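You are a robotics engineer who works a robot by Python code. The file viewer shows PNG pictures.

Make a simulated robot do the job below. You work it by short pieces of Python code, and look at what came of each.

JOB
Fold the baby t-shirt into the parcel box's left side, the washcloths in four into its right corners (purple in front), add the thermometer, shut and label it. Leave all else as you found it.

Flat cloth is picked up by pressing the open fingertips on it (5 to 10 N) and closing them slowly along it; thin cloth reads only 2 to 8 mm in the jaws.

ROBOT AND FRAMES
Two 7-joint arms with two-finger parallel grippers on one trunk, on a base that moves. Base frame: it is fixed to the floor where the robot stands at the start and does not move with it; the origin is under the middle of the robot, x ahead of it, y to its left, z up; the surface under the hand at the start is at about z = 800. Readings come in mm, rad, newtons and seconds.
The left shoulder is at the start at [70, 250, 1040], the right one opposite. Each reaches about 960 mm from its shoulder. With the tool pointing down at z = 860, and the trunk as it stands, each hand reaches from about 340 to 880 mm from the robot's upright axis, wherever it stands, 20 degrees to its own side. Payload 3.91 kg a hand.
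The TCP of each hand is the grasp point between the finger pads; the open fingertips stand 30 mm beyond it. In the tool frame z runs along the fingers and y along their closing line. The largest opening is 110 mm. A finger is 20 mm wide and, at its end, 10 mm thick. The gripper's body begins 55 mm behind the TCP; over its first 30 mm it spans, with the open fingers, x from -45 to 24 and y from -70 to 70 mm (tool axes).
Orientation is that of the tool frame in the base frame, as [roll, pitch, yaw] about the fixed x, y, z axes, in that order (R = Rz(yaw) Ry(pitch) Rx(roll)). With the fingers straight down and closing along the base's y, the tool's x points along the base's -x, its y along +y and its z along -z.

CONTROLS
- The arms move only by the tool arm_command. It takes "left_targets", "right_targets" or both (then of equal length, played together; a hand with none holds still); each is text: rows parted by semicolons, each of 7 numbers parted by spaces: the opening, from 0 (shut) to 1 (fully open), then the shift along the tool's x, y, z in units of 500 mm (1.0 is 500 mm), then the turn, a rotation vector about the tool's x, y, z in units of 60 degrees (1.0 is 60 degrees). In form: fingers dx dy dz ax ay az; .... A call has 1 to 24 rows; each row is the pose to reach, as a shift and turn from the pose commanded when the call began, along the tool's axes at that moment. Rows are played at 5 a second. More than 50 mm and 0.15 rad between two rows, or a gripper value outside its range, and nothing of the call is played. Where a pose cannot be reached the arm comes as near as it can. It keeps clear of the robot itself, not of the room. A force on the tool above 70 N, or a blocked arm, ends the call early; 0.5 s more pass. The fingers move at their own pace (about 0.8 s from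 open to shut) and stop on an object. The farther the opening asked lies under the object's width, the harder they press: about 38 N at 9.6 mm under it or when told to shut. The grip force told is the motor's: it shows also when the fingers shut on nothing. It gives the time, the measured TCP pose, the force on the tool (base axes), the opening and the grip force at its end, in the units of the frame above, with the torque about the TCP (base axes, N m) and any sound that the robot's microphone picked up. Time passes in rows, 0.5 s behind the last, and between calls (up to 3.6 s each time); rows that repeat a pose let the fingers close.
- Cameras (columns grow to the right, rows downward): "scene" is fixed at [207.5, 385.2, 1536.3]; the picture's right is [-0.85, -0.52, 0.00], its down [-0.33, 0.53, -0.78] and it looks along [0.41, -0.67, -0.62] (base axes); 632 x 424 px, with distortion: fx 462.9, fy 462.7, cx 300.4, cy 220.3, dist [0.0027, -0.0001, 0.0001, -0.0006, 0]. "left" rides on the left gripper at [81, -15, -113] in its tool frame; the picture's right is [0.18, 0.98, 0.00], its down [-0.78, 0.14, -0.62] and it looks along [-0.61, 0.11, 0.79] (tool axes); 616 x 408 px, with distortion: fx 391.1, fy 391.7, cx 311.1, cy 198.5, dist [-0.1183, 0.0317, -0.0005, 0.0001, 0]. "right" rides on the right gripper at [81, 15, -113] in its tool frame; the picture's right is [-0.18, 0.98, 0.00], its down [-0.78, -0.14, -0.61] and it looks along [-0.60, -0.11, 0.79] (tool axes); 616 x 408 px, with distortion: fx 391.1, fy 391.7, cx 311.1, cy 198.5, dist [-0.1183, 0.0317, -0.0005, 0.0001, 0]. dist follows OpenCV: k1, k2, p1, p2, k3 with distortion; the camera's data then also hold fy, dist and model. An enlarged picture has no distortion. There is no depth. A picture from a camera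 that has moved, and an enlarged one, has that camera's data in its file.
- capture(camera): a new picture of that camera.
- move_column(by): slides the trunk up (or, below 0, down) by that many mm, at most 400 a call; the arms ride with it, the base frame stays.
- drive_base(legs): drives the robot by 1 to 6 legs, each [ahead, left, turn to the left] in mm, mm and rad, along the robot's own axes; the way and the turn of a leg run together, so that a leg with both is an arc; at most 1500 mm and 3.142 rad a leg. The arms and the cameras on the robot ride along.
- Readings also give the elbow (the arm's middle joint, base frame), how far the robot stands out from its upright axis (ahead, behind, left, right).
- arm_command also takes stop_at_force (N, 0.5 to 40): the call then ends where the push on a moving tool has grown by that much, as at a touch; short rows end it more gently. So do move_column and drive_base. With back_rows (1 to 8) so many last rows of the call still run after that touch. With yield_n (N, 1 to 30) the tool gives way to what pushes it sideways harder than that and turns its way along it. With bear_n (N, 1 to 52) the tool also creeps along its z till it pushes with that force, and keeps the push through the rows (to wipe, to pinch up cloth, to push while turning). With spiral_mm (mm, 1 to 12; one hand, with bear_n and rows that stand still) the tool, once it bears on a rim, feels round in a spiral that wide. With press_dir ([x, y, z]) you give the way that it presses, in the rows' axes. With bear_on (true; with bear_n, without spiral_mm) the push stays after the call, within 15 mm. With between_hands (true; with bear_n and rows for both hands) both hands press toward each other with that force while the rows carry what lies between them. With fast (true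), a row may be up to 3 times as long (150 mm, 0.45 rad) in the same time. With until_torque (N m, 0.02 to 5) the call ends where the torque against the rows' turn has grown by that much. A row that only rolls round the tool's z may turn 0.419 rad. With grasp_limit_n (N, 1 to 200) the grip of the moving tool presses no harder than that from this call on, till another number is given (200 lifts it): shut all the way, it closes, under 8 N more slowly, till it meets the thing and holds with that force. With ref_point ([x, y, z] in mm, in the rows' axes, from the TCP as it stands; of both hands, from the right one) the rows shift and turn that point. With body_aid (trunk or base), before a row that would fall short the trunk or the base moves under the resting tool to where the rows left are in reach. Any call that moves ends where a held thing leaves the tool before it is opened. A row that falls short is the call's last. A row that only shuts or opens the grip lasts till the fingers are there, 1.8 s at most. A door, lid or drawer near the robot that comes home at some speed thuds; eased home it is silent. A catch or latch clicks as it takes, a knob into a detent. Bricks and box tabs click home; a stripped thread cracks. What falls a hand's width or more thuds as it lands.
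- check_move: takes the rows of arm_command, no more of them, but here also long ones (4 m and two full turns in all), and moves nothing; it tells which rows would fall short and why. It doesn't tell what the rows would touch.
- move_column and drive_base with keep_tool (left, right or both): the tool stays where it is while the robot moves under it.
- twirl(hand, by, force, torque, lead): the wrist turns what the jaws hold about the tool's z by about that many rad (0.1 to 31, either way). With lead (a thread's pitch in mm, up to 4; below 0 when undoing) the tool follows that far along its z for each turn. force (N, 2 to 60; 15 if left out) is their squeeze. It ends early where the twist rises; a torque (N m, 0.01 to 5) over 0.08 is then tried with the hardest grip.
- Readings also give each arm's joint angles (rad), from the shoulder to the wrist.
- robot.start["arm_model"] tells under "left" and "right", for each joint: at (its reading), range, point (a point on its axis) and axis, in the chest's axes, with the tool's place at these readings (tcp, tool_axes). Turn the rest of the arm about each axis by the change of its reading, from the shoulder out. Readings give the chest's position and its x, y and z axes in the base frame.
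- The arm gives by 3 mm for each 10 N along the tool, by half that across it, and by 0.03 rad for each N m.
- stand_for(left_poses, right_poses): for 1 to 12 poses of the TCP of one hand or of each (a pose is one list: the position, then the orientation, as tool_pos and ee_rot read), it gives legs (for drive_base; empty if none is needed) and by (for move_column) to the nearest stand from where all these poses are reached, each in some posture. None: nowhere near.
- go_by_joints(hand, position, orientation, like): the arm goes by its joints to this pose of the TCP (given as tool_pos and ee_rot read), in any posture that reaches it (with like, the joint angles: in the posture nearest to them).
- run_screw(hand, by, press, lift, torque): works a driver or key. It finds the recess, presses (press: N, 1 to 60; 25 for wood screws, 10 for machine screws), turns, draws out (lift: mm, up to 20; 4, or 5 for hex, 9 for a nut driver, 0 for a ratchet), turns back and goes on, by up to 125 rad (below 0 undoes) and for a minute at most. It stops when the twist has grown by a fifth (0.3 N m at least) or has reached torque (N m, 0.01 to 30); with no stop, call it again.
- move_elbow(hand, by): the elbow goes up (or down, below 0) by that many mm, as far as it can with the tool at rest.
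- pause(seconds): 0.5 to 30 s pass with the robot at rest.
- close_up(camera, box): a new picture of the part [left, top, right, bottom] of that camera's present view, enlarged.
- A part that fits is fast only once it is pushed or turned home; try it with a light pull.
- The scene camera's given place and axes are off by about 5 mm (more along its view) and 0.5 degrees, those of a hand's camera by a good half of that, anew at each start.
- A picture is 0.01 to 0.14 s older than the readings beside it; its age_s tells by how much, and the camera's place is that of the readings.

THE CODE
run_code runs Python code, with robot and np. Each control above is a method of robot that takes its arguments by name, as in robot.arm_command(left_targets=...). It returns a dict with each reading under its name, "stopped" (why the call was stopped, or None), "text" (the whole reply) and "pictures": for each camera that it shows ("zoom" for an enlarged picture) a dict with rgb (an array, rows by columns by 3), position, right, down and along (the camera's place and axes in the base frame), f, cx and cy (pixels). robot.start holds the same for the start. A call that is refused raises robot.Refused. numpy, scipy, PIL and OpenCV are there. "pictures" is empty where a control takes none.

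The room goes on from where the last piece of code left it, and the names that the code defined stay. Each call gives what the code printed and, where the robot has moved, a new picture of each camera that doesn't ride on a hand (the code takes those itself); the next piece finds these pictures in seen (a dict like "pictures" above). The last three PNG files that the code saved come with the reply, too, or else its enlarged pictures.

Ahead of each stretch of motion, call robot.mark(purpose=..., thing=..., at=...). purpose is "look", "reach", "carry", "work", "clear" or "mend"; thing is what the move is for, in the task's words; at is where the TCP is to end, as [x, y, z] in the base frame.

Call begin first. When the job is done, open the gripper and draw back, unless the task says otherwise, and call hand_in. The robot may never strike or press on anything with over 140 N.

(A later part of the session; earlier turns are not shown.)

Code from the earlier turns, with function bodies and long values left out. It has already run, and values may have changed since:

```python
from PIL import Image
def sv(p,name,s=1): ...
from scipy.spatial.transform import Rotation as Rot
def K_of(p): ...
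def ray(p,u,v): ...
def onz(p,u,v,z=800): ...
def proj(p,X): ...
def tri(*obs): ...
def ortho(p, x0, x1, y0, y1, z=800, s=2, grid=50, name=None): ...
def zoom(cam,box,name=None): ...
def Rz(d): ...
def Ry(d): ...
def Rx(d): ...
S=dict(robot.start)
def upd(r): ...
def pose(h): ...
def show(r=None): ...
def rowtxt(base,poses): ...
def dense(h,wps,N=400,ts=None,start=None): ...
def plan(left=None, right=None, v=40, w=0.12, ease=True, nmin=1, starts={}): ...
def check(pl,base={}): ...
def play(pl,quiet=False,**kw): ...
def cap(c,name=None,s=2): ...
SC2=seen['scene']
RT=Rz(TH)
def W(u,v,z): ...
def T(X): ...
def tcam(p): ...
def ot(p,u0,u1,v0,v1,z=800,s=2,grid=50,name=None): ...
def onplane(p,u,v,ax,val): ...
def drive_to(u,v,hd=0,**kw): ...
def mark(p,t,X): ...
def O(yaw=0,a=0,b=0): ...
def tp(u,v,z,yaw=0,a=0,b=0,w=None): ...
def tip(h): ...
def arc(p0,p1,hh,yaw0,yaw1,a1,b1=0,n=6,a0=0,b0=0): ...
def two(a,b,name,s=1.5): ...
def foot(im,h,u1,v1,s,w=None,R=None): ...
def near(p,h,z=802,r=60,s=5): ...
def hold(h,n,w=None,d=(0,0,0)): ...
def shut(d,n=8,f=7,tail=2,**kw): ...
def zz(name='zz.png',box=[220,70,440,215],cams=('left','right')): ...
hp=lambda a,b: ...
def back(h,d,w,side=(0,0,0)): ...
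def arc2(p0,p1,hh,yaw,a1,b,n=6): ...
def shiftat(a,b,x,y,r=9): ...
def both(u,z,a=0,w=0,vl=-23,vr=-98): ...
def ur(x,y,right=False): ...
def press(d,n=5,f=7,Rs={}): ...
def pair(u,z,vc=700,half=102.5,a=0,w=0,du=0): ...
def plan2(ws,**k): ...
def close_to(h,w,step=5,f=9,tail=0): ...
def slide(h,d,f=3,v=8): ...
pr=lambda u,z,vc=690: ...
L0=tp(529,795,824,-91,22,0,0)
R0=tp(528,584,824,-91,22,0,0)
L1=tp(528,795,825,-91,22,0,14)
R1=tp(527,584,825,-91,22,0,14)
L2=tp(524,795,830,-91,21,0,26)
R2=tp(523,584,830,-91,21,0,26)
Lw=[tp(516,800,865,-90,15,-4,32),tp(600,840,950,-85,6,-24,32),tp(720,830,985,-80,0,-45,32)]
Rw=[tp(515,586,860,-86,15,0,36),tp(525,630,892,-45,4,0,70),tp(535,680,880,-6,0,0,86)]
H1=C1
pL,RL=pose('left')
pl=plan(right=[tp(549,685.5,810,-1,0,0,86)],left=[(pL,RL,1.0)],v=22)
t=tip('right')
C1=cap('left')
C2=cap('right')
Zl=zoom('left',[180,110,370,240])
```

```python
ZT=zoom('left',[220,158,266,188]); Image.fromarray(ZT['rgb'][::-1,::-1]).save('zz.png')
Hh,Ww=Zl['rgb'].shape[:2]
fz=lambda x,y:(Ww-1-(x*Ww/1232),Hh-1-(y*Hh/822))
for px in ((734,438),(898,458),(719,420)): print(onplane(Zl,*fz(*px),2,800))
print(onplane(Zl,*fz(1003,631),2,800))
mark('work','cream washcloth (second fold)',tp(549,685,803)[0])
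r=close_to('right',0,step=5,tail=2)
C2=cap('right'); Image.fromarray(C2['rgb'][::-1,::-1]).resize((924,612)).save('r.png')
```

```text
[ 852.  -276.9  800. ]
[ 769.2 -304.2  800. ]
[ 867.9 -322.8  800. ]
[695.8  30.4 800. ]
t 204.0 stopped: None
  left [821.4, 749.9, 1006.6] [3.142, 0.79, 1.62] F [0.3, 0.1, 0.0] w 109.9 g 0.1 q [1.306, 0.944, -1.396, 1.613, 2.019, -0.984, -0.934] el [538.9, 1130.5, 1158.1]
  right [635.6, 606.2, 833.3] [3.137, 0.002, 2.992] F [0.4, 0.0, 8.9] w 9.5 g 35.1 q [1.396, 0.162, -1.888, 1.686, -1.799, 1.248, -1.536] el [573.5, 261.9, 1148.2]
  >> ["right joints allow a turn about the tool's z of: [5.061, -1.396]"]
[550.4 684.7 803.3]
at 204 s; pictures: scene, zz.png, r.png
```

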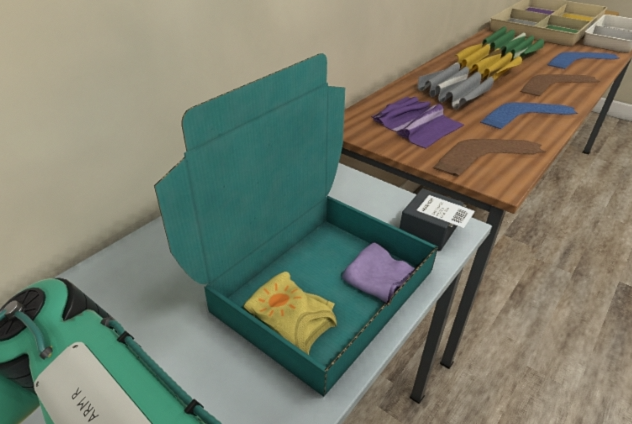

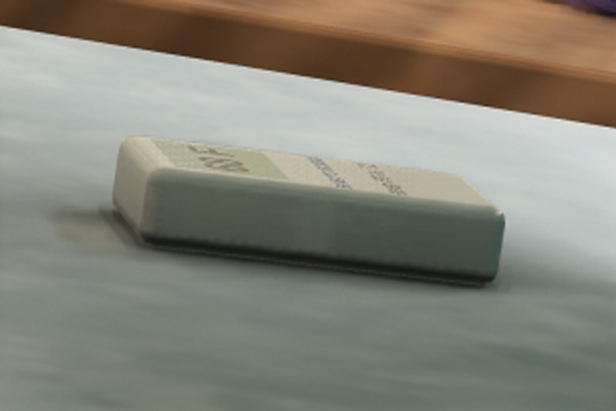

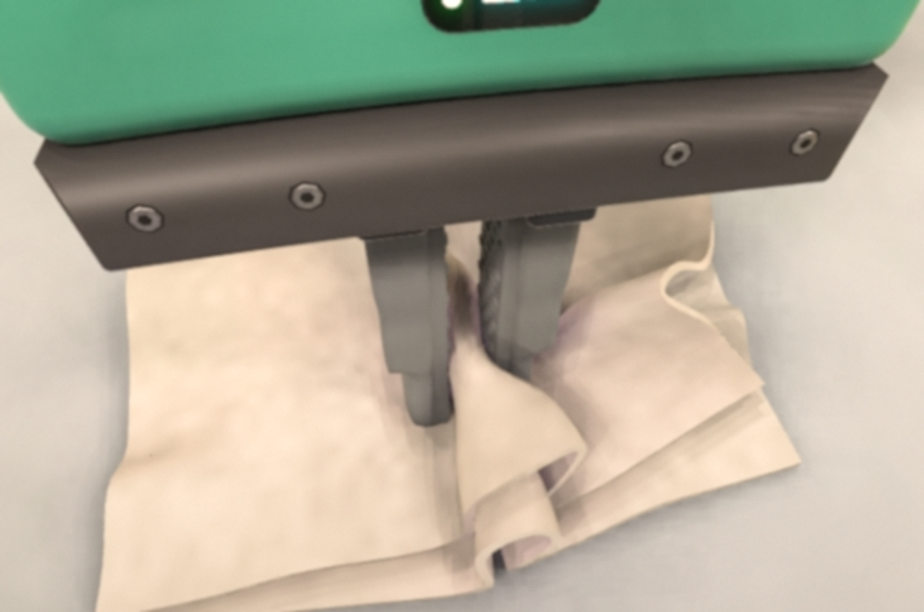

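```python
Rw=[tp(550,685,860,-1,0,0,0),tp(548,672,935,0,0,0,0),tp(540,620,1000,0,0,0,0)]
Lw=[tp(680,845,1000,-83,0,-40,100),tp(600,870,1010,-87,0,-32,90),tp(520,890,1010,-90,0,-28,80)]
pl=plan(right=Rw,left=Lw,v=26); check(pl)
mark('carry','cream washcloth',tp(610,-200,825)[0])
r=play(pl); print(tip('right'))
C1=cap('left');C2=cap('right'); two(C1,C2,'lr.png')
c=proj(C1,W(550,620,975))[0]; Zl=zoom('left',[int(c[0]-110),max(0,int(c[1]-75)),int(c[0]+110),int(c[1]+75)]); Image.fromarray(Zl['rgb'][::-1,::-1]).save('zz.png')
```

```text
10 rows; check: every row is in reach
t 206.4 stopped: None
  left [634.1, 830.1, 1036.5] [3.138, 0.487, 1.436] F [-0.3, -0.3, 0.0] w 79.9 g 0.1 q [1.421, 1.316, -1.449, 2.18, 1.854, -1.21, -0.773] el [423.9, 1216.0, 1205.5]
  right [614.4, 543.4, 1028.3] [3.14, 0.002, 3.01] F [0.3, -0.1, -0.6] w 7.0 g 24.5 q [1.663, 0.379, -1.676, 1.97, -1.524, 1.468, -1.555] el [551.1, 183.4, 1256.2]
  >> ["left joints allow a turn about the tool's z of: [2.094, -3.665]", "right joints allow a turn about the tool's z of: [4.538, -1.396]"]
[537.6 619.6 998.3]
at 207 s; pictures: scene, lr.png, zz.png
```

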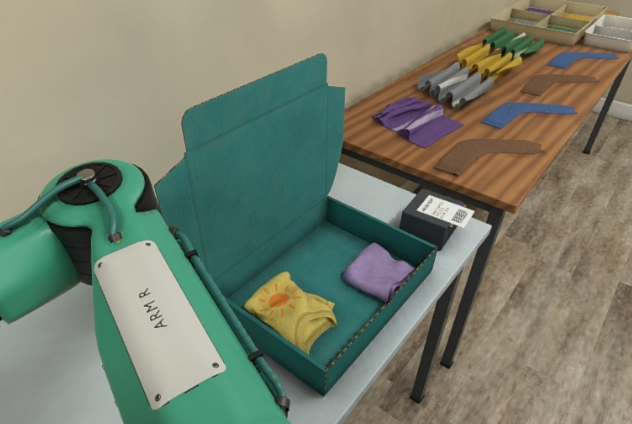

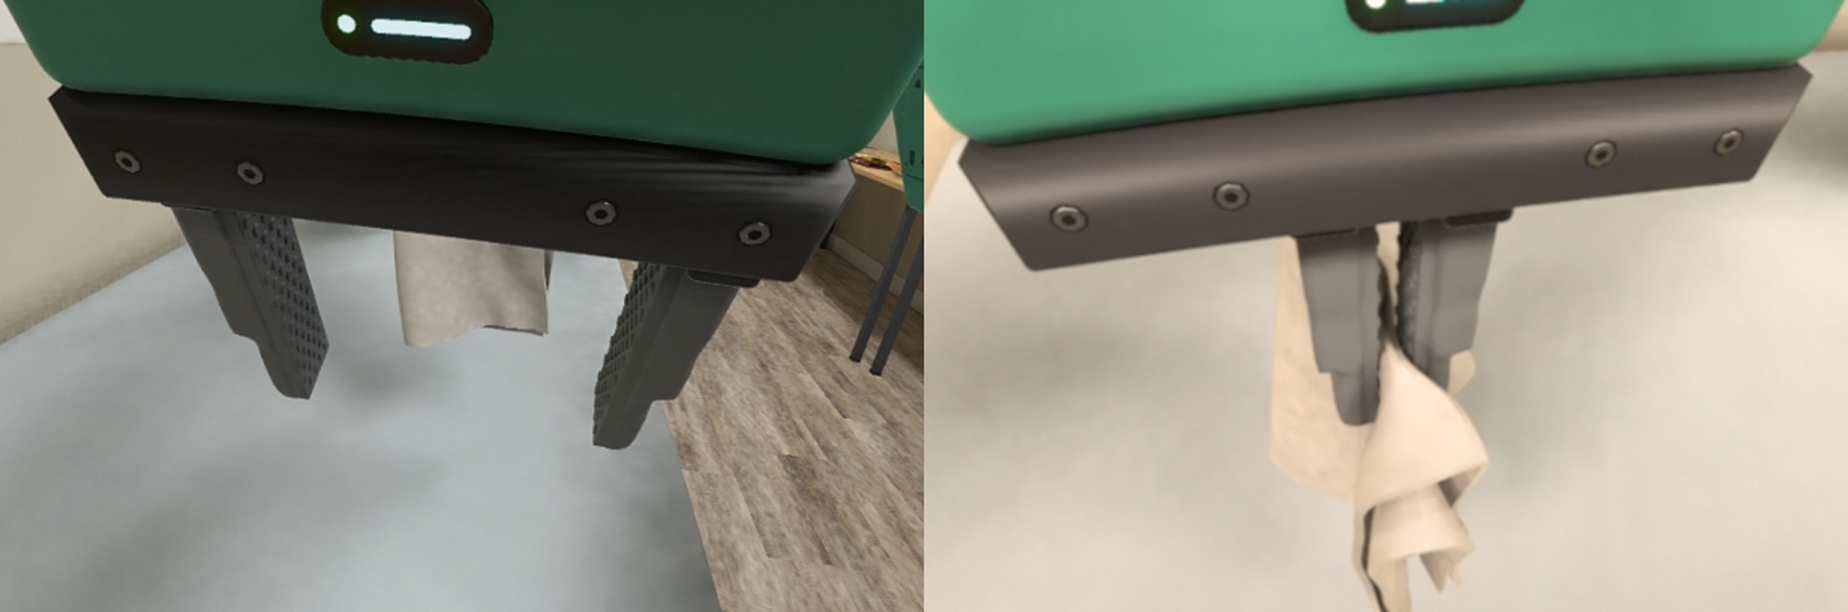

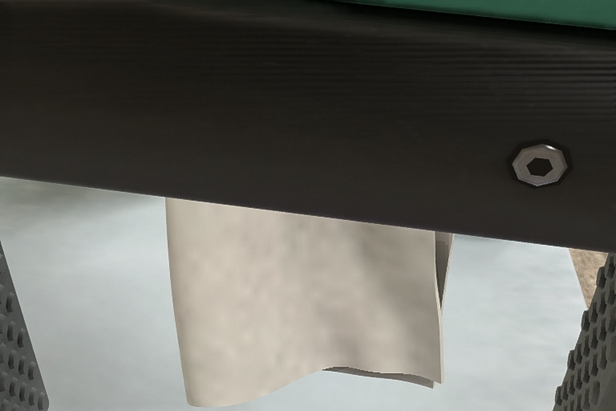

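```python
from scipy.optimize import least_squares
AM=robot.start['arm_model']
def fk(h,q):
    m=AM[h]; R=np.eye(3); t=np.zeros(3); pts=[]
    for i in range(7):
        a=np.array(m['axis'][i]); p=np.array(m['point'][i]); pts.append(R@p+t)
        Ri=Rot.from_rotvec(a/np.linalg.norm(a)*(q[i]-m['at'][i])).as_matrix()
        t=t+R@(p-Ri@p); R=R@Ri
    return R@np.array(m['tcp'])+t, R@np.array(m['tool_axes']).T, pts
def ik(h,wp,base,q0,elz=0.05):
    # base=(u,v,heading,chest z) in table axes
    Rb=Rz(base[2]); ob=np.array([base[0],base[1],base[3]])
    pt=Rb.T@(T(wp[0])-ob); Rt=Rb.T@RT.T@wp[1]
    lo,hi=np.array(AM[h]['range']).T
    def f(q):
        p,R,pts=fk(h,q)
        return np.r_[(p-pt),200*Rot.from_matrix(Rt.T@R).as_rotvec(),0.02*(pts[3][2]-(pts[1][2]+pts[5][2])/2-20),0.3*(q-q0)]
    s=least_squares(f,np.clip(q0,lo+.021,hi-.021),bounds=(lo+.02,hi-.02))
    p,R,pts=fk(h,s.x)
    return s.x,np.linalg.norm(s.fun[:6]),[Rb@x+ob for x in pts]
def segd(a,b,c):
    a,b,c=a[:2],b[:2],np.array(c,float); t=np.clip((c-a)@(b-a)/((b-a)@(b-a)),0,1); return np.linalg.norm(a+t*(b-a)-c)
for px in ((405,346),(548,333)): print('hem',onplane(C1,*ur(*px),1,630))
for nm,px in dict(leg1=(416,400),leg2=(446,365)).items(): print(nm,onplane(SC2,*px,2,0))
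q0=np.array(S['right_joint angles'])
for base in ((100,-330,0,1220),(90,-280,0,1220),(100,-280,0,1150)):
    print(base); q=q0
    for nm,wp in dict(start=tp(615,-322,905,0,-18),end=tp(615,-192,825,0,-35),round=tp(700,-500,900,-90,0,45),th=tp(815,-310,803,-90,0,45),th35=tp(815,-310,803,-90,0,35),put=tp(540,-170,806,-90,0,40)).items():
        q,e,pts=ik('right',wp,base,q); print('  ',nm,q.round(2).tolist(),round(e,1),'el',pts[3].round(),'wr',pts[5].round(),'wing',round(segd(pts[3],pts[5],(694,-425))))
```

```text
hem [592.3 630.  881.5]
hem [484.  630.  910.1]
leg1 [ 396.3 -546.7    0. ]
leg2 [ 376.1 -748.8    0. ]
(100, -330, 0, 1220)
   start [1.49, 0.14, -1.76, 1.61, -1.68, 1.69, -1.66] 0.0 el [ 564. -614. 1188.] wr [ 615. -254. 1114.] wing 102
   end [1.17, -0.38, -1.65, 0.88, -2.07, 1.98, -1.86] 0.4 el [ 501. -411. 1078.] wr [ 615.  -66. 1005.] wing 188
   round [1.33, 0.9, -1.66, 1.61, -0.98, 0.87, -1.21] 0.0 el [ 423. -880. 1157.] wr [ 700. -656. 1056.] wing 231
   th [1.29, 0.27, -1.82, 0.91, -0.73, 0.8, -1.4] 0.0 el [ 541. -665. 1109.] wr [ 815. -466.  959.] wing 104
   th35 [1.33, 0.23, -1.82, 0.94, -0.98, 0.84, -1.17] 0.0 el [ 548. -652. 1123.] wr [ 815. -436.  983.] wing 85
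   put [1.32, 0.23, -1.96, 1.76, -2.01, 0.5, 0.14] 0.0 el [ 546. -654. 1117.] wr [ 540. -311.  975.] wing 152
(90, -280, 0, 1220)
   start [1.49, 0.26, -1.76, 1.68, -1.71, 1.69, -1.7] 0.0 el [ 547. -611. 1188.] wr [ 615. -254. 1114.] wing 110
   end [1.35, -0.27, -1.92, 1.05, -1.73, 1.82, -1.77] 0.0 el [ 526. -402. 1133.] wr [ 615.  -66. 1005.] wing 168
   round [1.31, 0.95, -1.63, 1.54, -0.92, 0.95, -1.32] 0.0 el [ 397. -843. 1158.] wr [ 700. -656. 1056.] wing 231
   th [1.28, 0.33, -1.8, 0.89, -0.71, 0.86, -1.47] 0.0 el [ 524. -640. 1109.] wr [ 815. -466.  959.] wing 97
   th35 [1.32, 0.3, -1.81, 0.93, -0.95, 0.89, -1.25] 0.0 el [ 531. -630. 1123.] wr [ 815. -436.  983.] wing 77
   put [1.31, 0.36, -1.94, 1.82, -1.95, 0.5, 0.01] 0.0 el [ 523. -653. 1117.] wr [ 540. -311.  975.] wing 160
(100, -280, 0, 1150)
   start [1.58, 0.27, -1.68, 1.74, -1.61, 1.78, -1.68] 0.0 el [ 557. -618. 1153.] wr [ 615. -254. 1114.] wing 105
   end [1.44, -0.23, -1.82, 1.19, -1.68, 1.92, -1.71] 0.0 el [ 548. -418. 1098.] wr [ 615.  -66. 1005.] wing 145
   round [1.45, 1.01, -1.65, 1.63, -0.9, 1.0, -1.22] 0.0 el [ 396. -856. 1123.] wr [ 700. -656. 1056.] wing 231
   th [1.37, 0.42, -1.75, 1.09, -0.81, 0.87, -1.29] 0.0 el [ 532. -674. 1074.] wr [ 815. -466.  959.] wing 104
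   th35 [1.41, 0.38, -1.75, 1.11, -1.04, 0.93, -1.09] 0.0 el [ 539. -661. 1087.] wr [ 815. -436.  983.] wing 85
   put [1.4, 0.4, -1.87, 1.95, -1.91, 0.59, 0.07] 0.0 el [ 536. -666. 1082.] wr [ 540. -311.  975.] wing 155
at 207 s; pictures: none, as the robot has not moved
```

```python
pl=plan(right=[tp(560,565,1030,0,0,0,0)],left=[tp(520,1050,1010,-90,0,-28,60)],v=36); check(pl)
r=play(pl,quiet=True)
r=drive_to(90,-250)
print(tip('left'),tip('right'))
SC7=cap('scene'); t=tip('right'); c=proj(SC7,W(t[0],t[1],t[2]-40))[0]; print(c)
Zs=zoom('scene',[int(c[0]-60),int(c[1]-45),int(c[0]+60),int(c[1]+45)],'z1.png')
C1=cap('left');C2=cap('right'); two(C1,C2,'lr.png')
```

```text
6 rows; check: every row is in reach
t 214.2 stopped: None
  left [557.5, 117.0, 1036.2] [-3.137, 0.487, 1.44] F [0.2, -0.6, -0.5] w 60.1 g 0.1 q [1.361, 1.543, -1.395, 1.95, 2.007, -1.361, -1.225] el [240.4, 376.2, 1216.5]
  right [530.9, -382.2, 1058.3] [-3.142, -0.002, 3.01] F [-0.3, 0.3, -0.1] w 7.0 g 24.1 q [1.719, 0.518, -1.658, 1.984, -1.459, 1.504, -1.684] el [419.7, -735.0, 1273.8]
base (table axes) [  86.5 -246.4    0. ] 0.22614022232546205
[ 537.1  175.3 1009.7] [ 576.5 -309.  1028.3]
[358.8 180.5]
at 215 s; pictures: scene, z1.png, lr.png
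```

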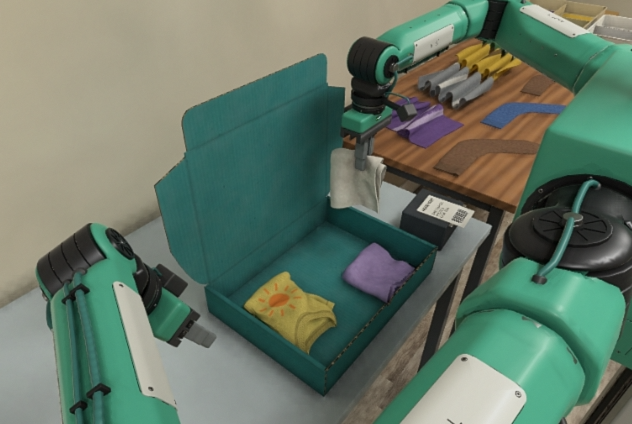

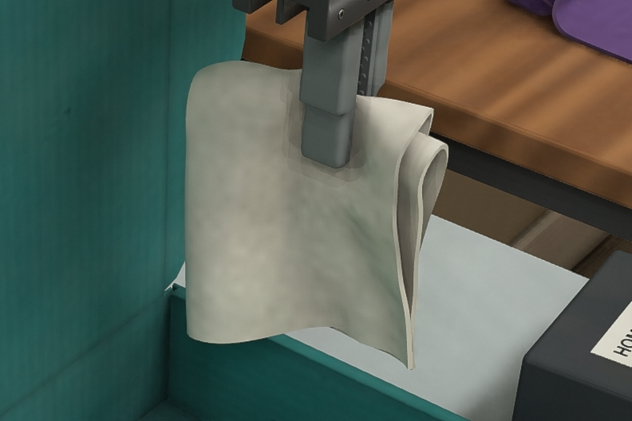

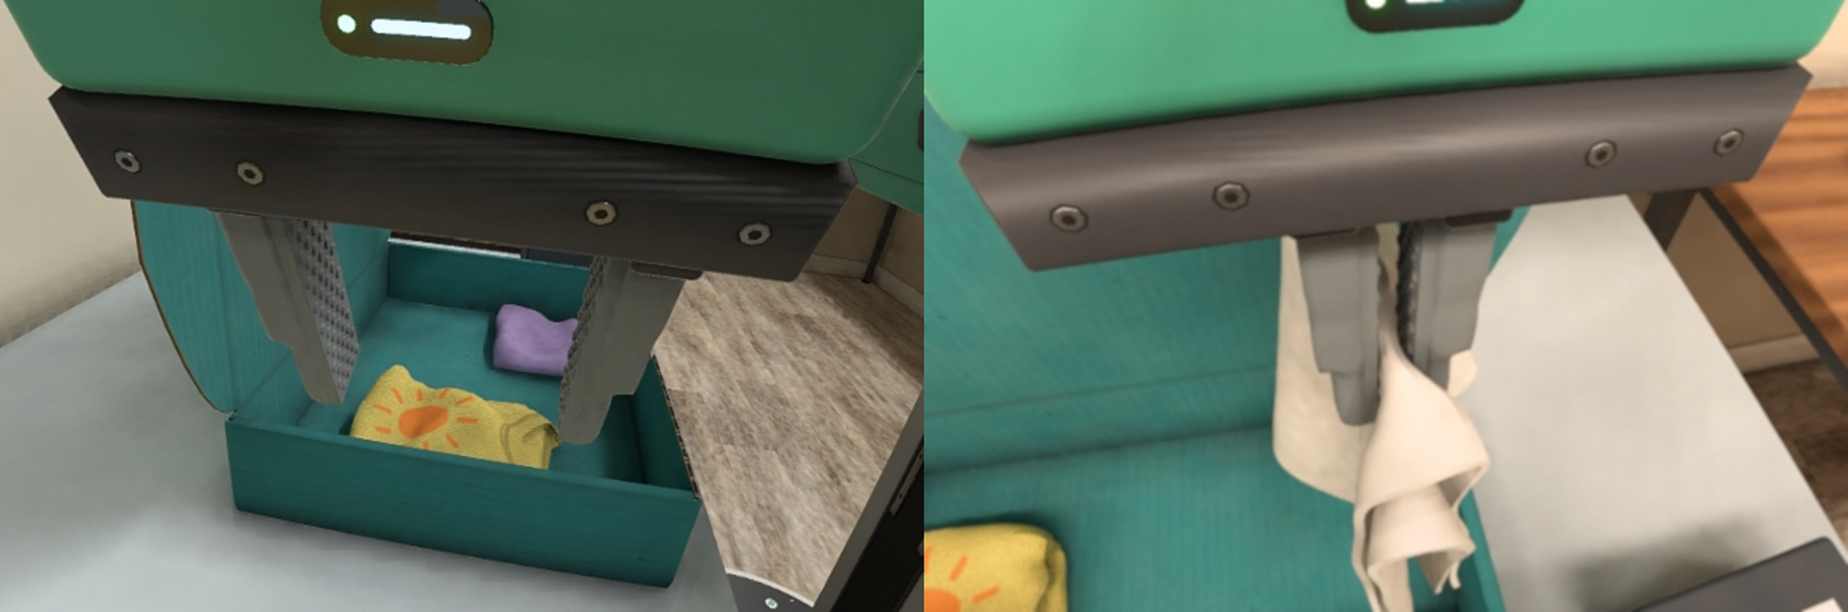

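```python
ft=onplane(Zs,326,166,1,-296); print('left fingertip (scene)',ft)
for nm,px,vv in (('far bottom',(188,337),-275),('far bottom',(188,337),-295),('near bottom',(413,368),-295),('far top',(190,80),-295),('mid bottom',(325,327),-300)): print(nm,onplane(Zs,*px,1,vv))
Rw=[tp(606,-316,960,0,-8,0,0),tp(612,-320,912,0,-16,0,0),tp(612,-318,896,0,-19,0,0),tp(612,-294,879,0,-25,0,0),tp(612,-264,863,0,-31,0,0),tp(612,-236,846,0,-35,0,0)]
p1=plan(right=Rw[:2],v=28); p2=plan(right=Rw[2:],v=13,starts={'right':Rw[1]})
pl={'right':p1['right']+p2['right']}; check(pl)
check(plan(right=Rw+[tp(612,-205,826,0,-35,0,0)]))
```

```text
left fingertip (scene) [ 567.9 -296.  1023.2]
far bottom [ 622.1 -275.   915.9]
far bottom [ 635.7 -295.   897.8]
near bottom [ 512.5 -295.   938.6]
far top [ 641.8 -295.  1039.9]
mid bottom [ 562.6 -300.   935.3]
17 rows; check: every row is in reach
9 rows; check: every row is in reach
at 215 s; pictures: scene
```

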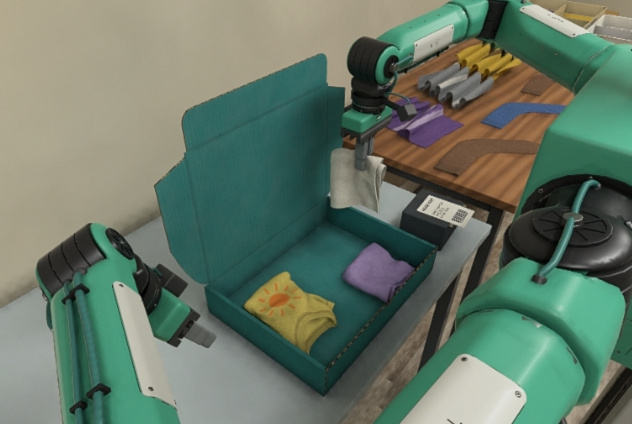

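```python
Rw=[tp(604,-316,965,0,-10,0,0),tp(612,-321,912,0,-18,0,0),tp(612,-300,893,0,-24,0,0),tp(612,-270,872,0,-30,0,0),tp(612,-238,850,0,-35,0,0)]
p1=plan(right=Rw[:2],v=28); p2=plan(right=Rw[2:],v=14,starts={'right':Rw[1]},ease=False)
pl={'right':p1['right']+p2['right']}
mark('carry','cream washcloth',tp(612,-212,826,0,-35)[0])
r=play(pl); print(tip('right'))
C1=cap('left');C2=cap('right'); two(C1,C2,'lr.png')
Zs=zoom('scene',[290,200,400,290],'z1.png')
```

```text
t 218.1 stopped: None
  left [557.6, 117.5, 1036.0] [-3.137, 0.487, 1.44] F [0.4, -0.4, -0.6] w 60.1 g 0.0 q [1.361, 1.541, -1.395, 1.953, 2.007, -1.361, -1.22] el [240.4, 376.2, 1216.5]
  right [578.3, -300.8, 875.4] [-2.534, 0.0, 3.01] F [0.7, 0.3, 0.5] w 7.0 g 24.5 q [1.494, -0.065, -1.981, 1.382, -1.635, 1.759, -1.667] el [489.9, -517.3, 1180.6]
  >> ["right joints allow a turn about the tool's z of: [4.712, -1.222]"]
[ 612.9 -239.2  850.8]
at 218 s; pictures: scene, lr.png, z1.png
```

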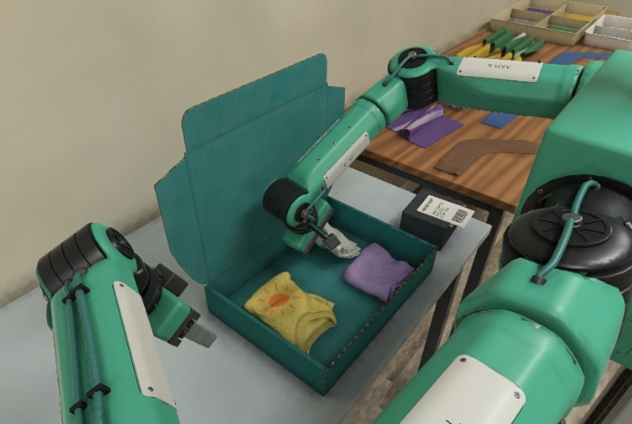

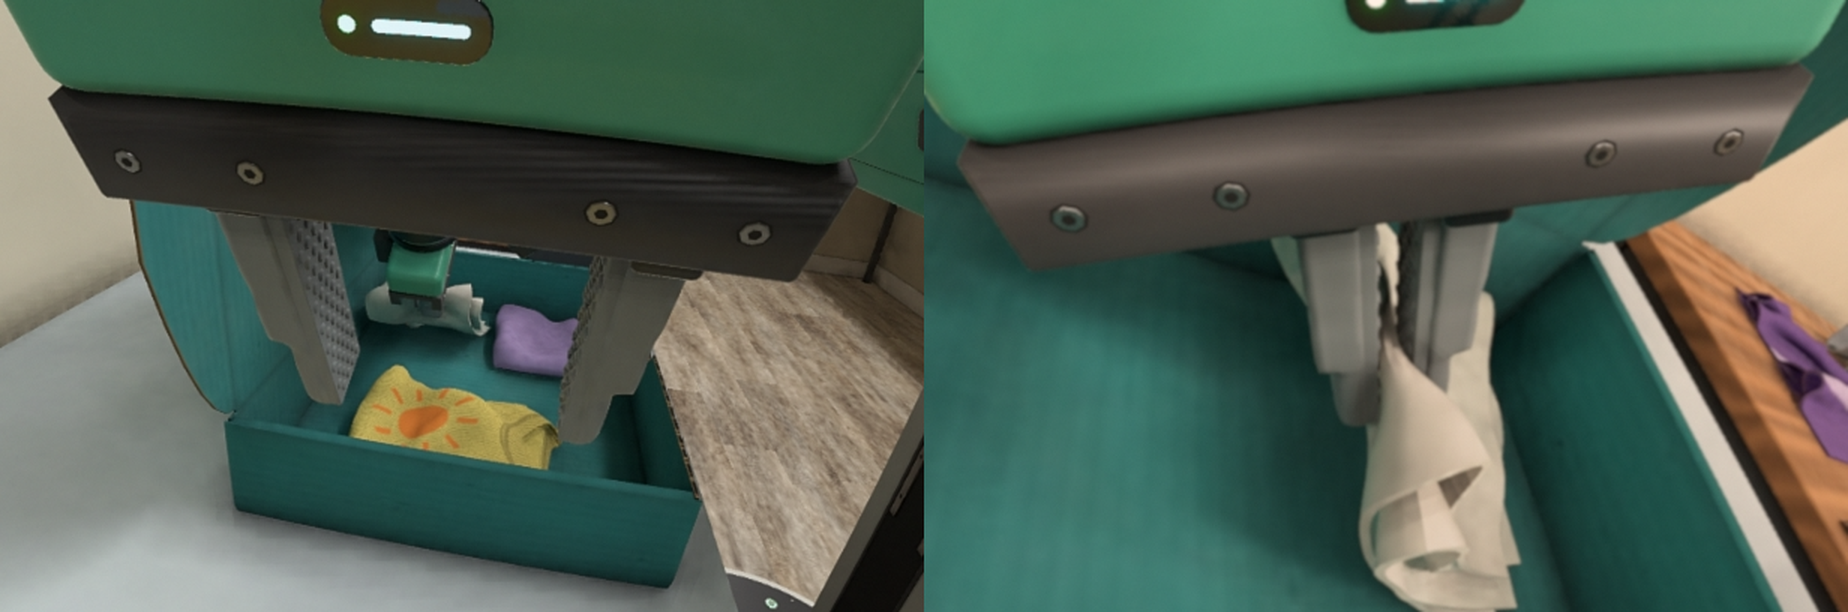

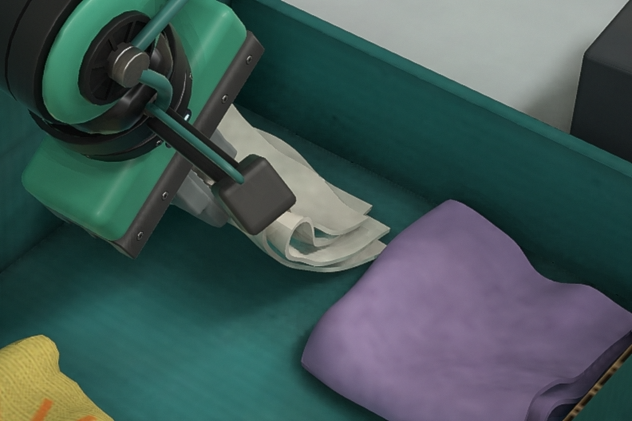

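```python
R0=tp(612,-212,826,0,-36,0,0)
Rw=[tp(612,-212,828,0,-36,0,16),tp(612,-208,833,0,-36,0,26),tp(612,-182,857,0,-36,0,28),tp(608,-180,895,0,-22,0,40),tp(600,-215,915,0,-4,0,60)]
p1=plan(right=[R0],v=10,ease=False); p2=plan(right=Rw[2:],v=20,w=0.09,starts={'right':Rw[1]})
pl={'right':p1['right']+Rw[:2]+p2['right']}; check(pl)
mark('clear','cream washcloth',Rw[-1][0])
r=play(pl); print(tip('right'))
C1=cap('left');C2=cap('right'); two(C1,C2,'lr.png')
Zs=zoom('scene',[290,200,400,290],'z1.png')
ot(C2,520,720,-380,-140,812,3,20,'o.png')
```

```text
16 rows; check: every row is in reach
t 222.1 stopped: None
  left [557.4, 116.8, 1036.8] [-3.137, 0.487, 1.441] F [0.0, -0.8, -0.3] w 60.1 g 0.1 q [1.361, 1.543, -1.395, 1.951, 2.007, -1.361, -1.223] el [235.7, 375.0, 1220.1]
  right [566.3, -287.6, 944.9] [-3.071, -0.004, 3.015] F [0.4, -0.8, 0.0] w 59.5 g 0.1 q [1.527, 0.218, -1.74, 1.71, -1.644, 1.47, -1.639] el [476.3, -630.3, 1198.3]
  >> ["right joints allow a turn about the tool's z of: [4.712, -1.222]"]
[ 599.1 -212.7  915. ]
at 222 s; pictures: scene, lr.png, z1.png, o.png
```

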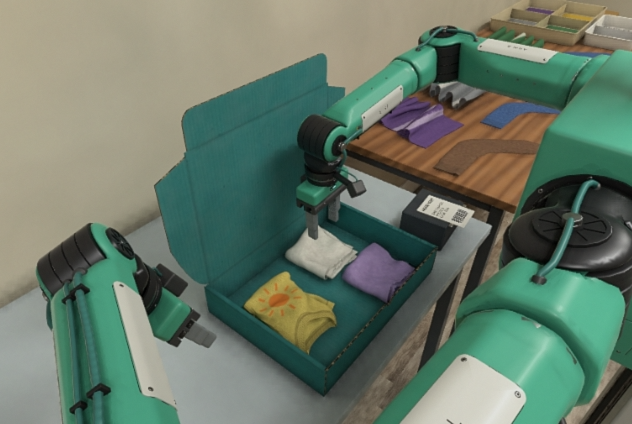

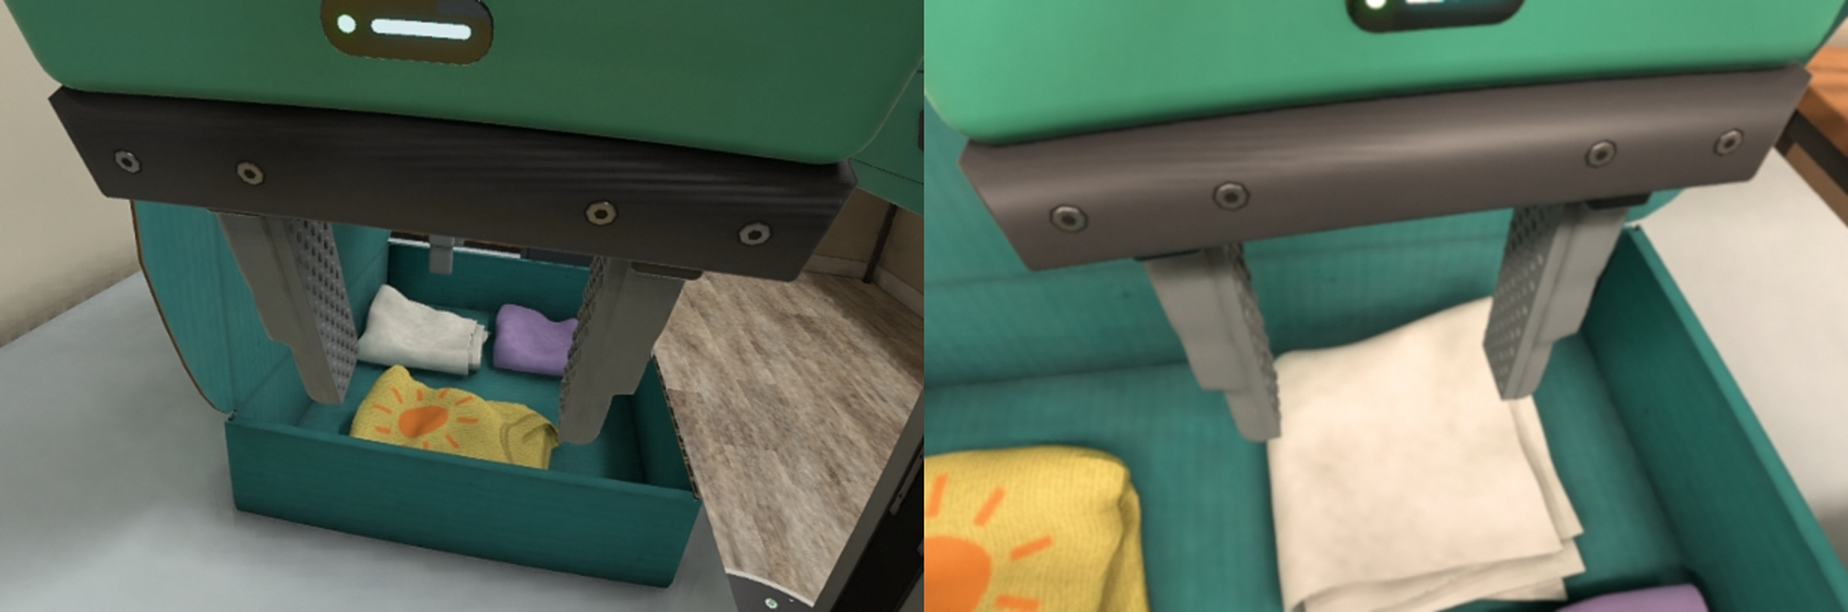

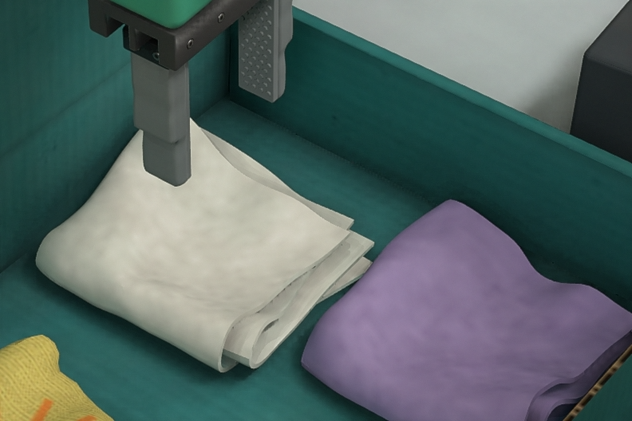

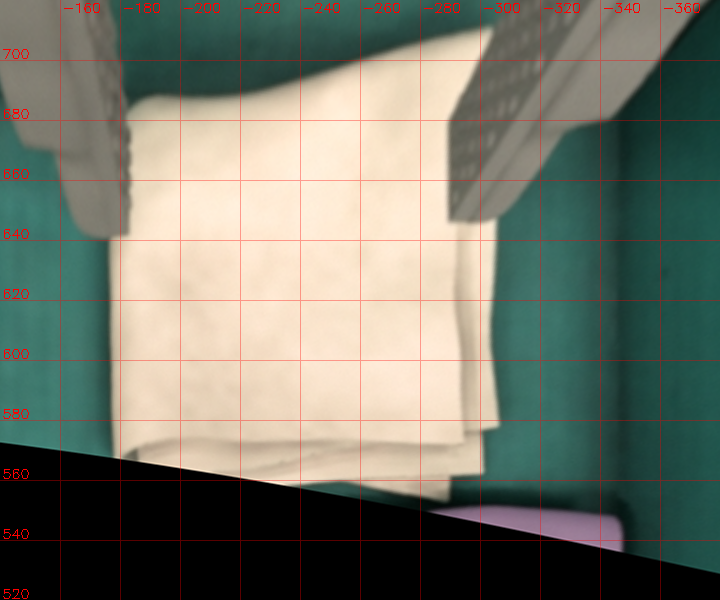

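```python
pl=plan(right=[tp(630,-240,860,0,0,-8,60),tp(638,-242,818,0,0,-8,60)],v=24)
mark('reach','cream washcloth',pl['right'][-1][0])
r=play(pl,quiet=True); t=tip('right'); print(t,S['right_wrist_force'])
r=press({'right':[638-t[0],-242-t[1],814-t[2]]},n=3,f=3,Rs={'right':O(0,0,-8)})
mark('work','cream washcloth (slide into the rear right corner)',tp(640,-272,812)[0])
r=slide('right',[2,-30])
C1=cap('left');C2=cap('right'); two(C1,C2,'lr.png')
Zs=zoom('scene',[290,200,400,290],'z1.png')
```

```text
[ 639.9 -242.8  818.4] [0.0, 0.1, 0.5]
t 224.9 stopped: None
  left [557.3, 116.8, 1036.8] [-3.137, 0.487, 1.44] F [-0.6, 0.1, 1.4] w 60.1 g 0.1 q [1.361, 1.541, -1.395, 1.95, 2.007, -1.36, -1.223] el [238.0, 378.1, 1218.5]
  right [596.9, -324.1, 842.9] [3.138, 0.139, 3.006] F [0.3, 0.8, 4.0] w 59.9 g 0.1 q [1.407, 0.288, -1.864, 1.676, -1.922, 1.236, -1.646] el [460.9, -655.6, 1153.0]
  >> ["right joints allow a turn about the tool's z of: [5.236, -1.396]"]
[array([ 638.5, -242.7,  813.2])] [[-0.09, 0.01, -0.02]]
t 226.1 stopped: None
  left [557.2, 116.6, 1037.0] [-3.137, 0.487, 1.44] F [0.5, -0.8, -0.7] w 60.1 g 0.0 q [1.361, 1.541, -1.395, 1.95, 2.007, -1.36, -1.223] el [238.0, 378.1, 1218.5]
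  right [593.3, -352.8, 843.0] [3.135, 0.139, 3.011] F [-0.6, 0.7, 2.7] w 59.5 g 0.0 q [1.414, 0.36, -1.873, 1.721, -1.927, 1.22, -1.67] el [449.6, -681.9, 1152.6]
  >> ["right joints allow a turn about the tool's z of: [5.411, -1.396]"]
[ 638.7 -271.5  813.3]
at 226 s; pictures: scene, lr.png, z1.png
```

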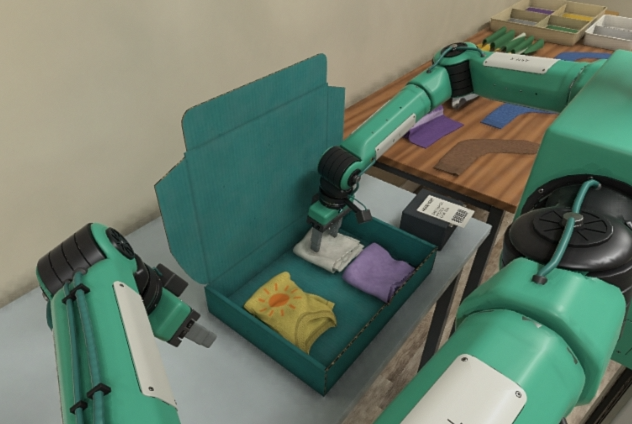

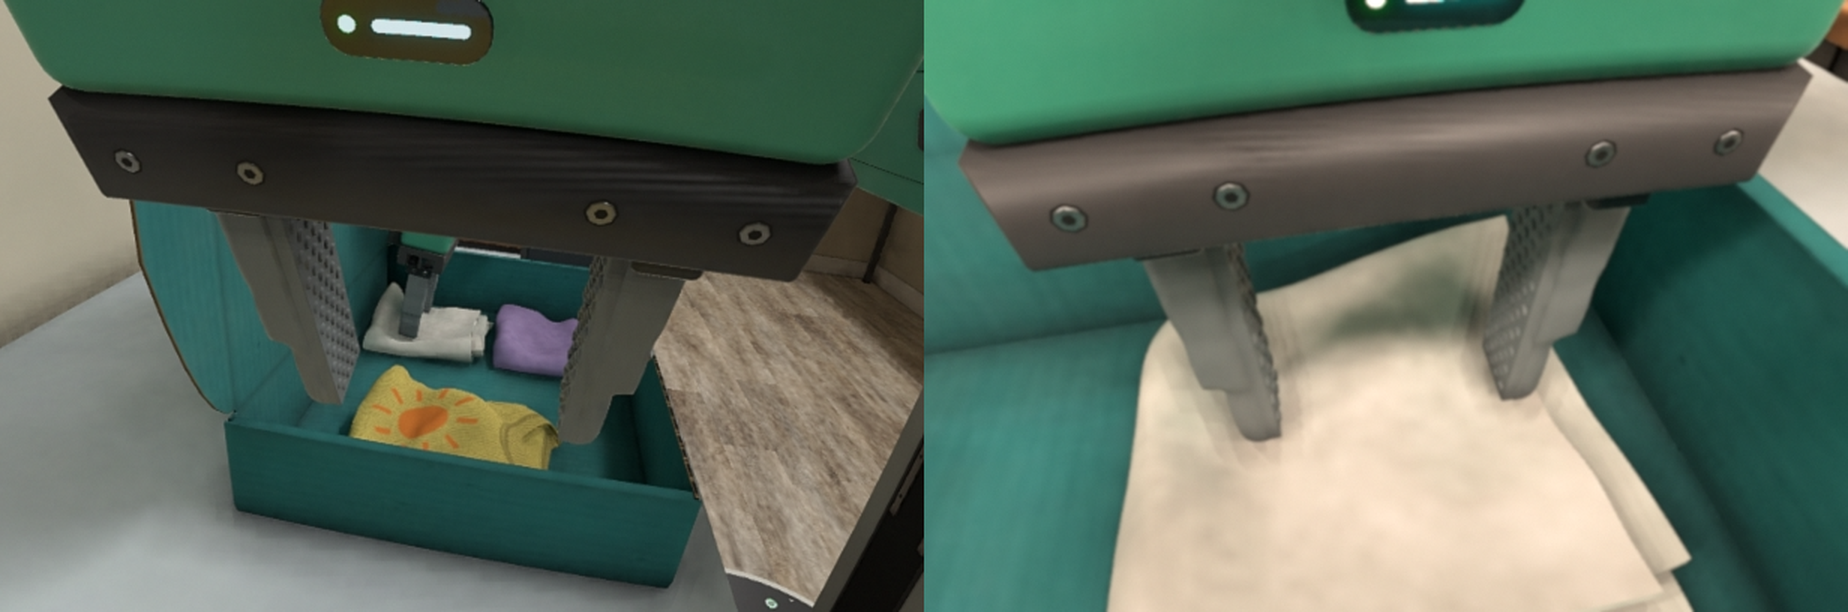

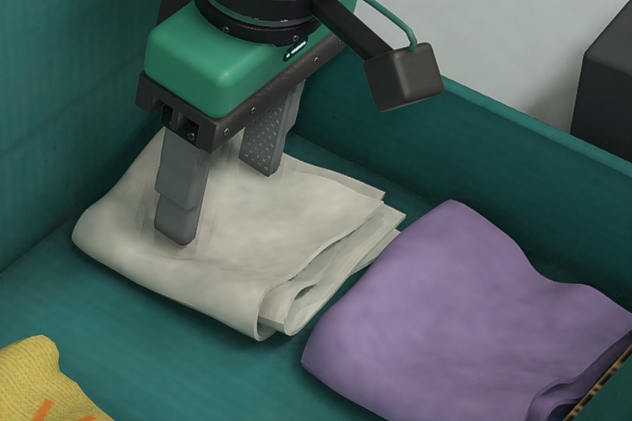

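```python
t=tip('right')
Rw=[tp(t[0]-6,t[1],870,0,0,-8,62),tp(590,-320,945,-15,0,0,70),tp(570,-440,965,-60,0,25,90),tp(650,-495,950,-90,0,45,110),tp(770,-490,925,-88,0,45,110),tp(815,-440,900,-82,0,45,110),tp(815,-385,880,-78,0,45,110)]
pl=plan(right=Rw,v=38,w=0.13); check(pl)
base=(86.5,-246.4,0.23,1220); q=np.array(S['right_joint angles'])
def handpts(wp):
    p,R=wp[0],wp[1]; L=[]
    for x in(-10,10):
        for y in(-65,65): L.append((x,y,30))
    for x in(-45,24):
        for y in(-72,72): L+= [(x,y,-55),(x,y,-105)]
    for x in(60,112):
        for y in(-8,38): L+=[(x,y,-100),(x,y,-150)]
    return np.array([T(p+R@np.array(l,float)) for l in L])
for wp in pl['right'][::2]:
    q,e,pts=ik('right',wp,base,q); hp_=handpts(wp)
    dd=np.hypot(hp_[:,0]-695,np.minimum(0,hp_[:,1]+430)); 
    print(T(wp[0]).round(),round(e,1),'arm-wing',round(segd(pts[3],pts[5],(695,-430))),'hand-lid',round(dd.min()))
```

```text
24 rows; check: every row is in reach
[ 634. -271.  858.] 0.0 arm-wing 120 hand-lid 24
[ 619. -279.  926.] 0.0 arm-wing 123 hand-lid 31
[ 590. -321.  975.] 0.0 arm-wing 126 hand-lid 43
[ 581. -360.  984.] 0.0 arm-wing 108 hand-lid 31
[ 575. -400.  990.] 0.0 arm-wing 89 hand-lid 22
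[ 575. -438.  992.] 0.0 arm-wing 107 hand-lid 32
[ 585. -473.  990.] 0.0 arm-wing 153 hand-lid 47
[ 618. -504.  980.] 0.0 arm-wing 201 hand-lid 41
[ 668. -517.  967.] 0.0 arm-wing 223 hand-lid 70
[ 744. -514.  953.] 0.0 arm-wing 225 hand-lid 60
[ 807. -484.  931.] 0.0 arm-wing 216 hand-lid 55
[ 821. -420.  906.] 0.0 arm-wing 163 hand-lid 56
at 226 s; pictures: scene
```

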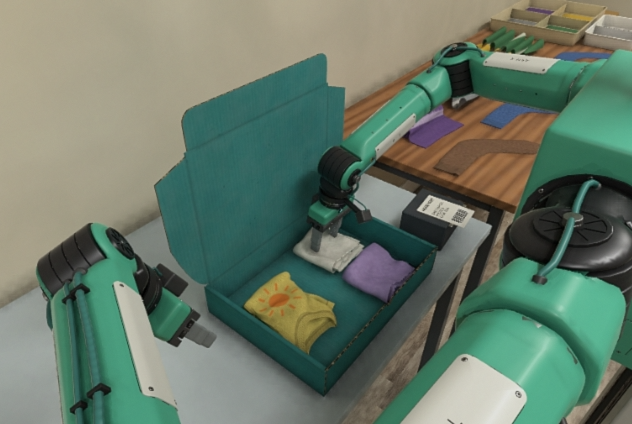

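```python
Rw=[tp(t[0]-8,t[1],870,0,0,-8,62),tp(570,-320,945,-15,0,0,70),tp(545,-440,965,-60,0,25,90),tp(640,-500,950,-90,0,45,110),tp(770,-492,925,-88,0,45,110),tp(817,-440,900,-84,0,45,110),tp(817,-388,880,-80,0,45,110)]
pl=plan(right=Rw,v=41,w=0.138); check(pl)
mark('reach','thermometer',tp(815,-310,803,-80,0,45)[0])
r=play(pl); print(tip('right'))
C2=cap('right'); Image.fromarray(C2['rgb'][::-1,::-1]).resize((924,612)).save('r.png'); I1=C2
ot(C2,720,920,-400,-220,818,4,20,'o.png')
```

```text
23 rows; check: every row is in reach
t 231.8 stopped: None
  left [557.4, 116.8, 1036.8] [-3.137, 0.487, 1.44] F [0.2, 0.1, -0.1] w 60.1 g 0.0 q [1.361, 1.545, -1.395, 1.95, 2.009, -1.361, -1.225] el [237.2, 375.7, 1217.2]
  right [759.5, -513.8, 902.4] [3.14, -0.786, 1.609] F [-1.5, 0.3, 0.7] w 110.1 g 0.0 q [1.286, 0.517, -1.513, 0.93, -0.911, 1.234, -1.546] el [407.3, -735.2, 1119.9]
  >> ["right joints allow a turn about the tool's z of: [4.887, -1.396]"]
[ 816.9 -388.5  881.2]
at 232 s; pictures: scene, r.png, o.png
```

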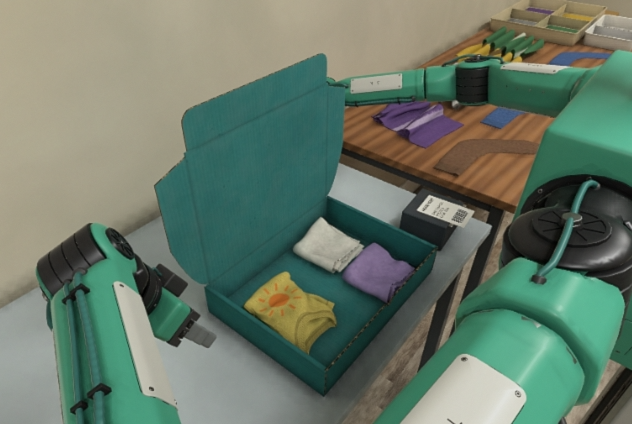

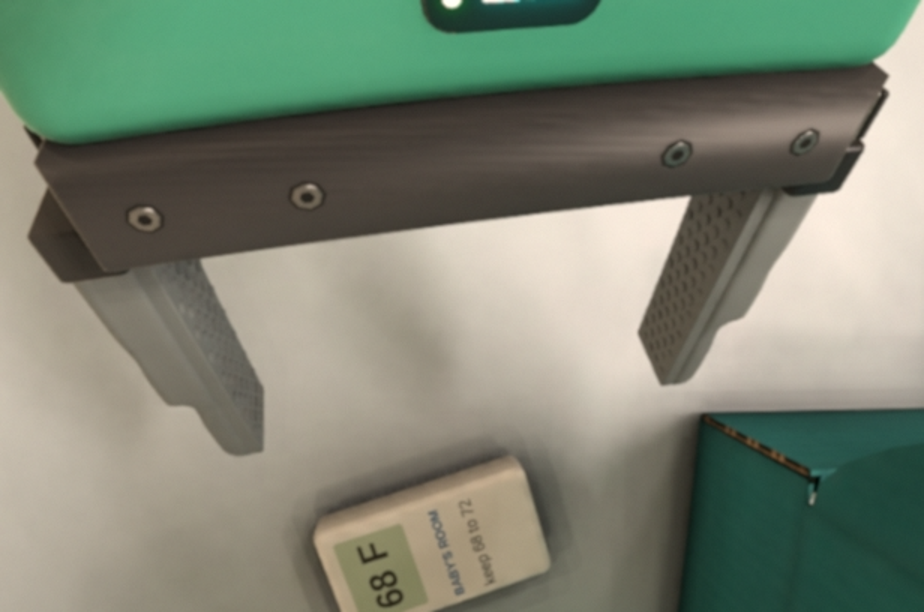

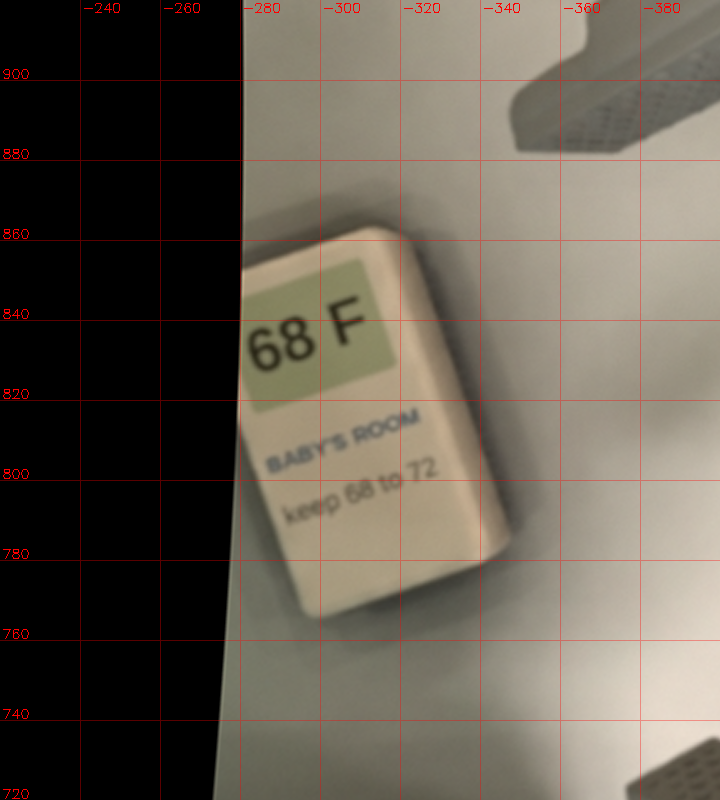

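```python
Rw=[tp(816,-335,848,-79,0,47,110),tp(813,-301,811,-78,0,48,110)]
pl=plan(right=Rw,v=22); check(pl)
q,e,pts=ik('right',Rw[-1],base,np.array(S['right_joint angles'])); print(q.round(2).tolist(),e,pts[3].round(),segd(pts[3],pts[5],(695,-430)))
r=play(pl); print(tip('right'))
C2=cap('right'); Image.fromarray(C2['rgb'][::-1,::-1]).resize((924,612)).save('r.png')
Image.fromarray(near(C2,'right',818,80,4)).save('n.png')
```

```text
7 rows; check: every row is in reach
[1.29, 0.26, -1.84, 0.66, -0.54, 1.15, -1.77] 0.0009922842362345631 [ 529. -578. 1108.] 81.61889231387384
t 233.6 stopped: None
  left [557.4, 116.7, 1036.9] [-3.137, 0.487, 1.44] F [0.3, 0.1, -0.1] w 60.1 g 0.0 q [1.361, 1.545, -1.395, 1.951, 2.007, -1.36, -1.225] el [238.9, 377.5, 1219.8]
  right [768.2, -429.5, 828.1] [-3.137, -0.83, 1.642] F [-0.8, 0.2, -0.9] w 110.1 g 0.0 q [1.189, 0.305, -1.518, 0.723, -0.883, 1.189, -1.655] el [437.9, -658.7, 1075.4]
  >> ["right joints allow a turn about the tool's z of: [4.887, -1.396]"]
[ 813.4 -303.   807.9]
at 234 s; pictures: scene, r.png, n.png
```

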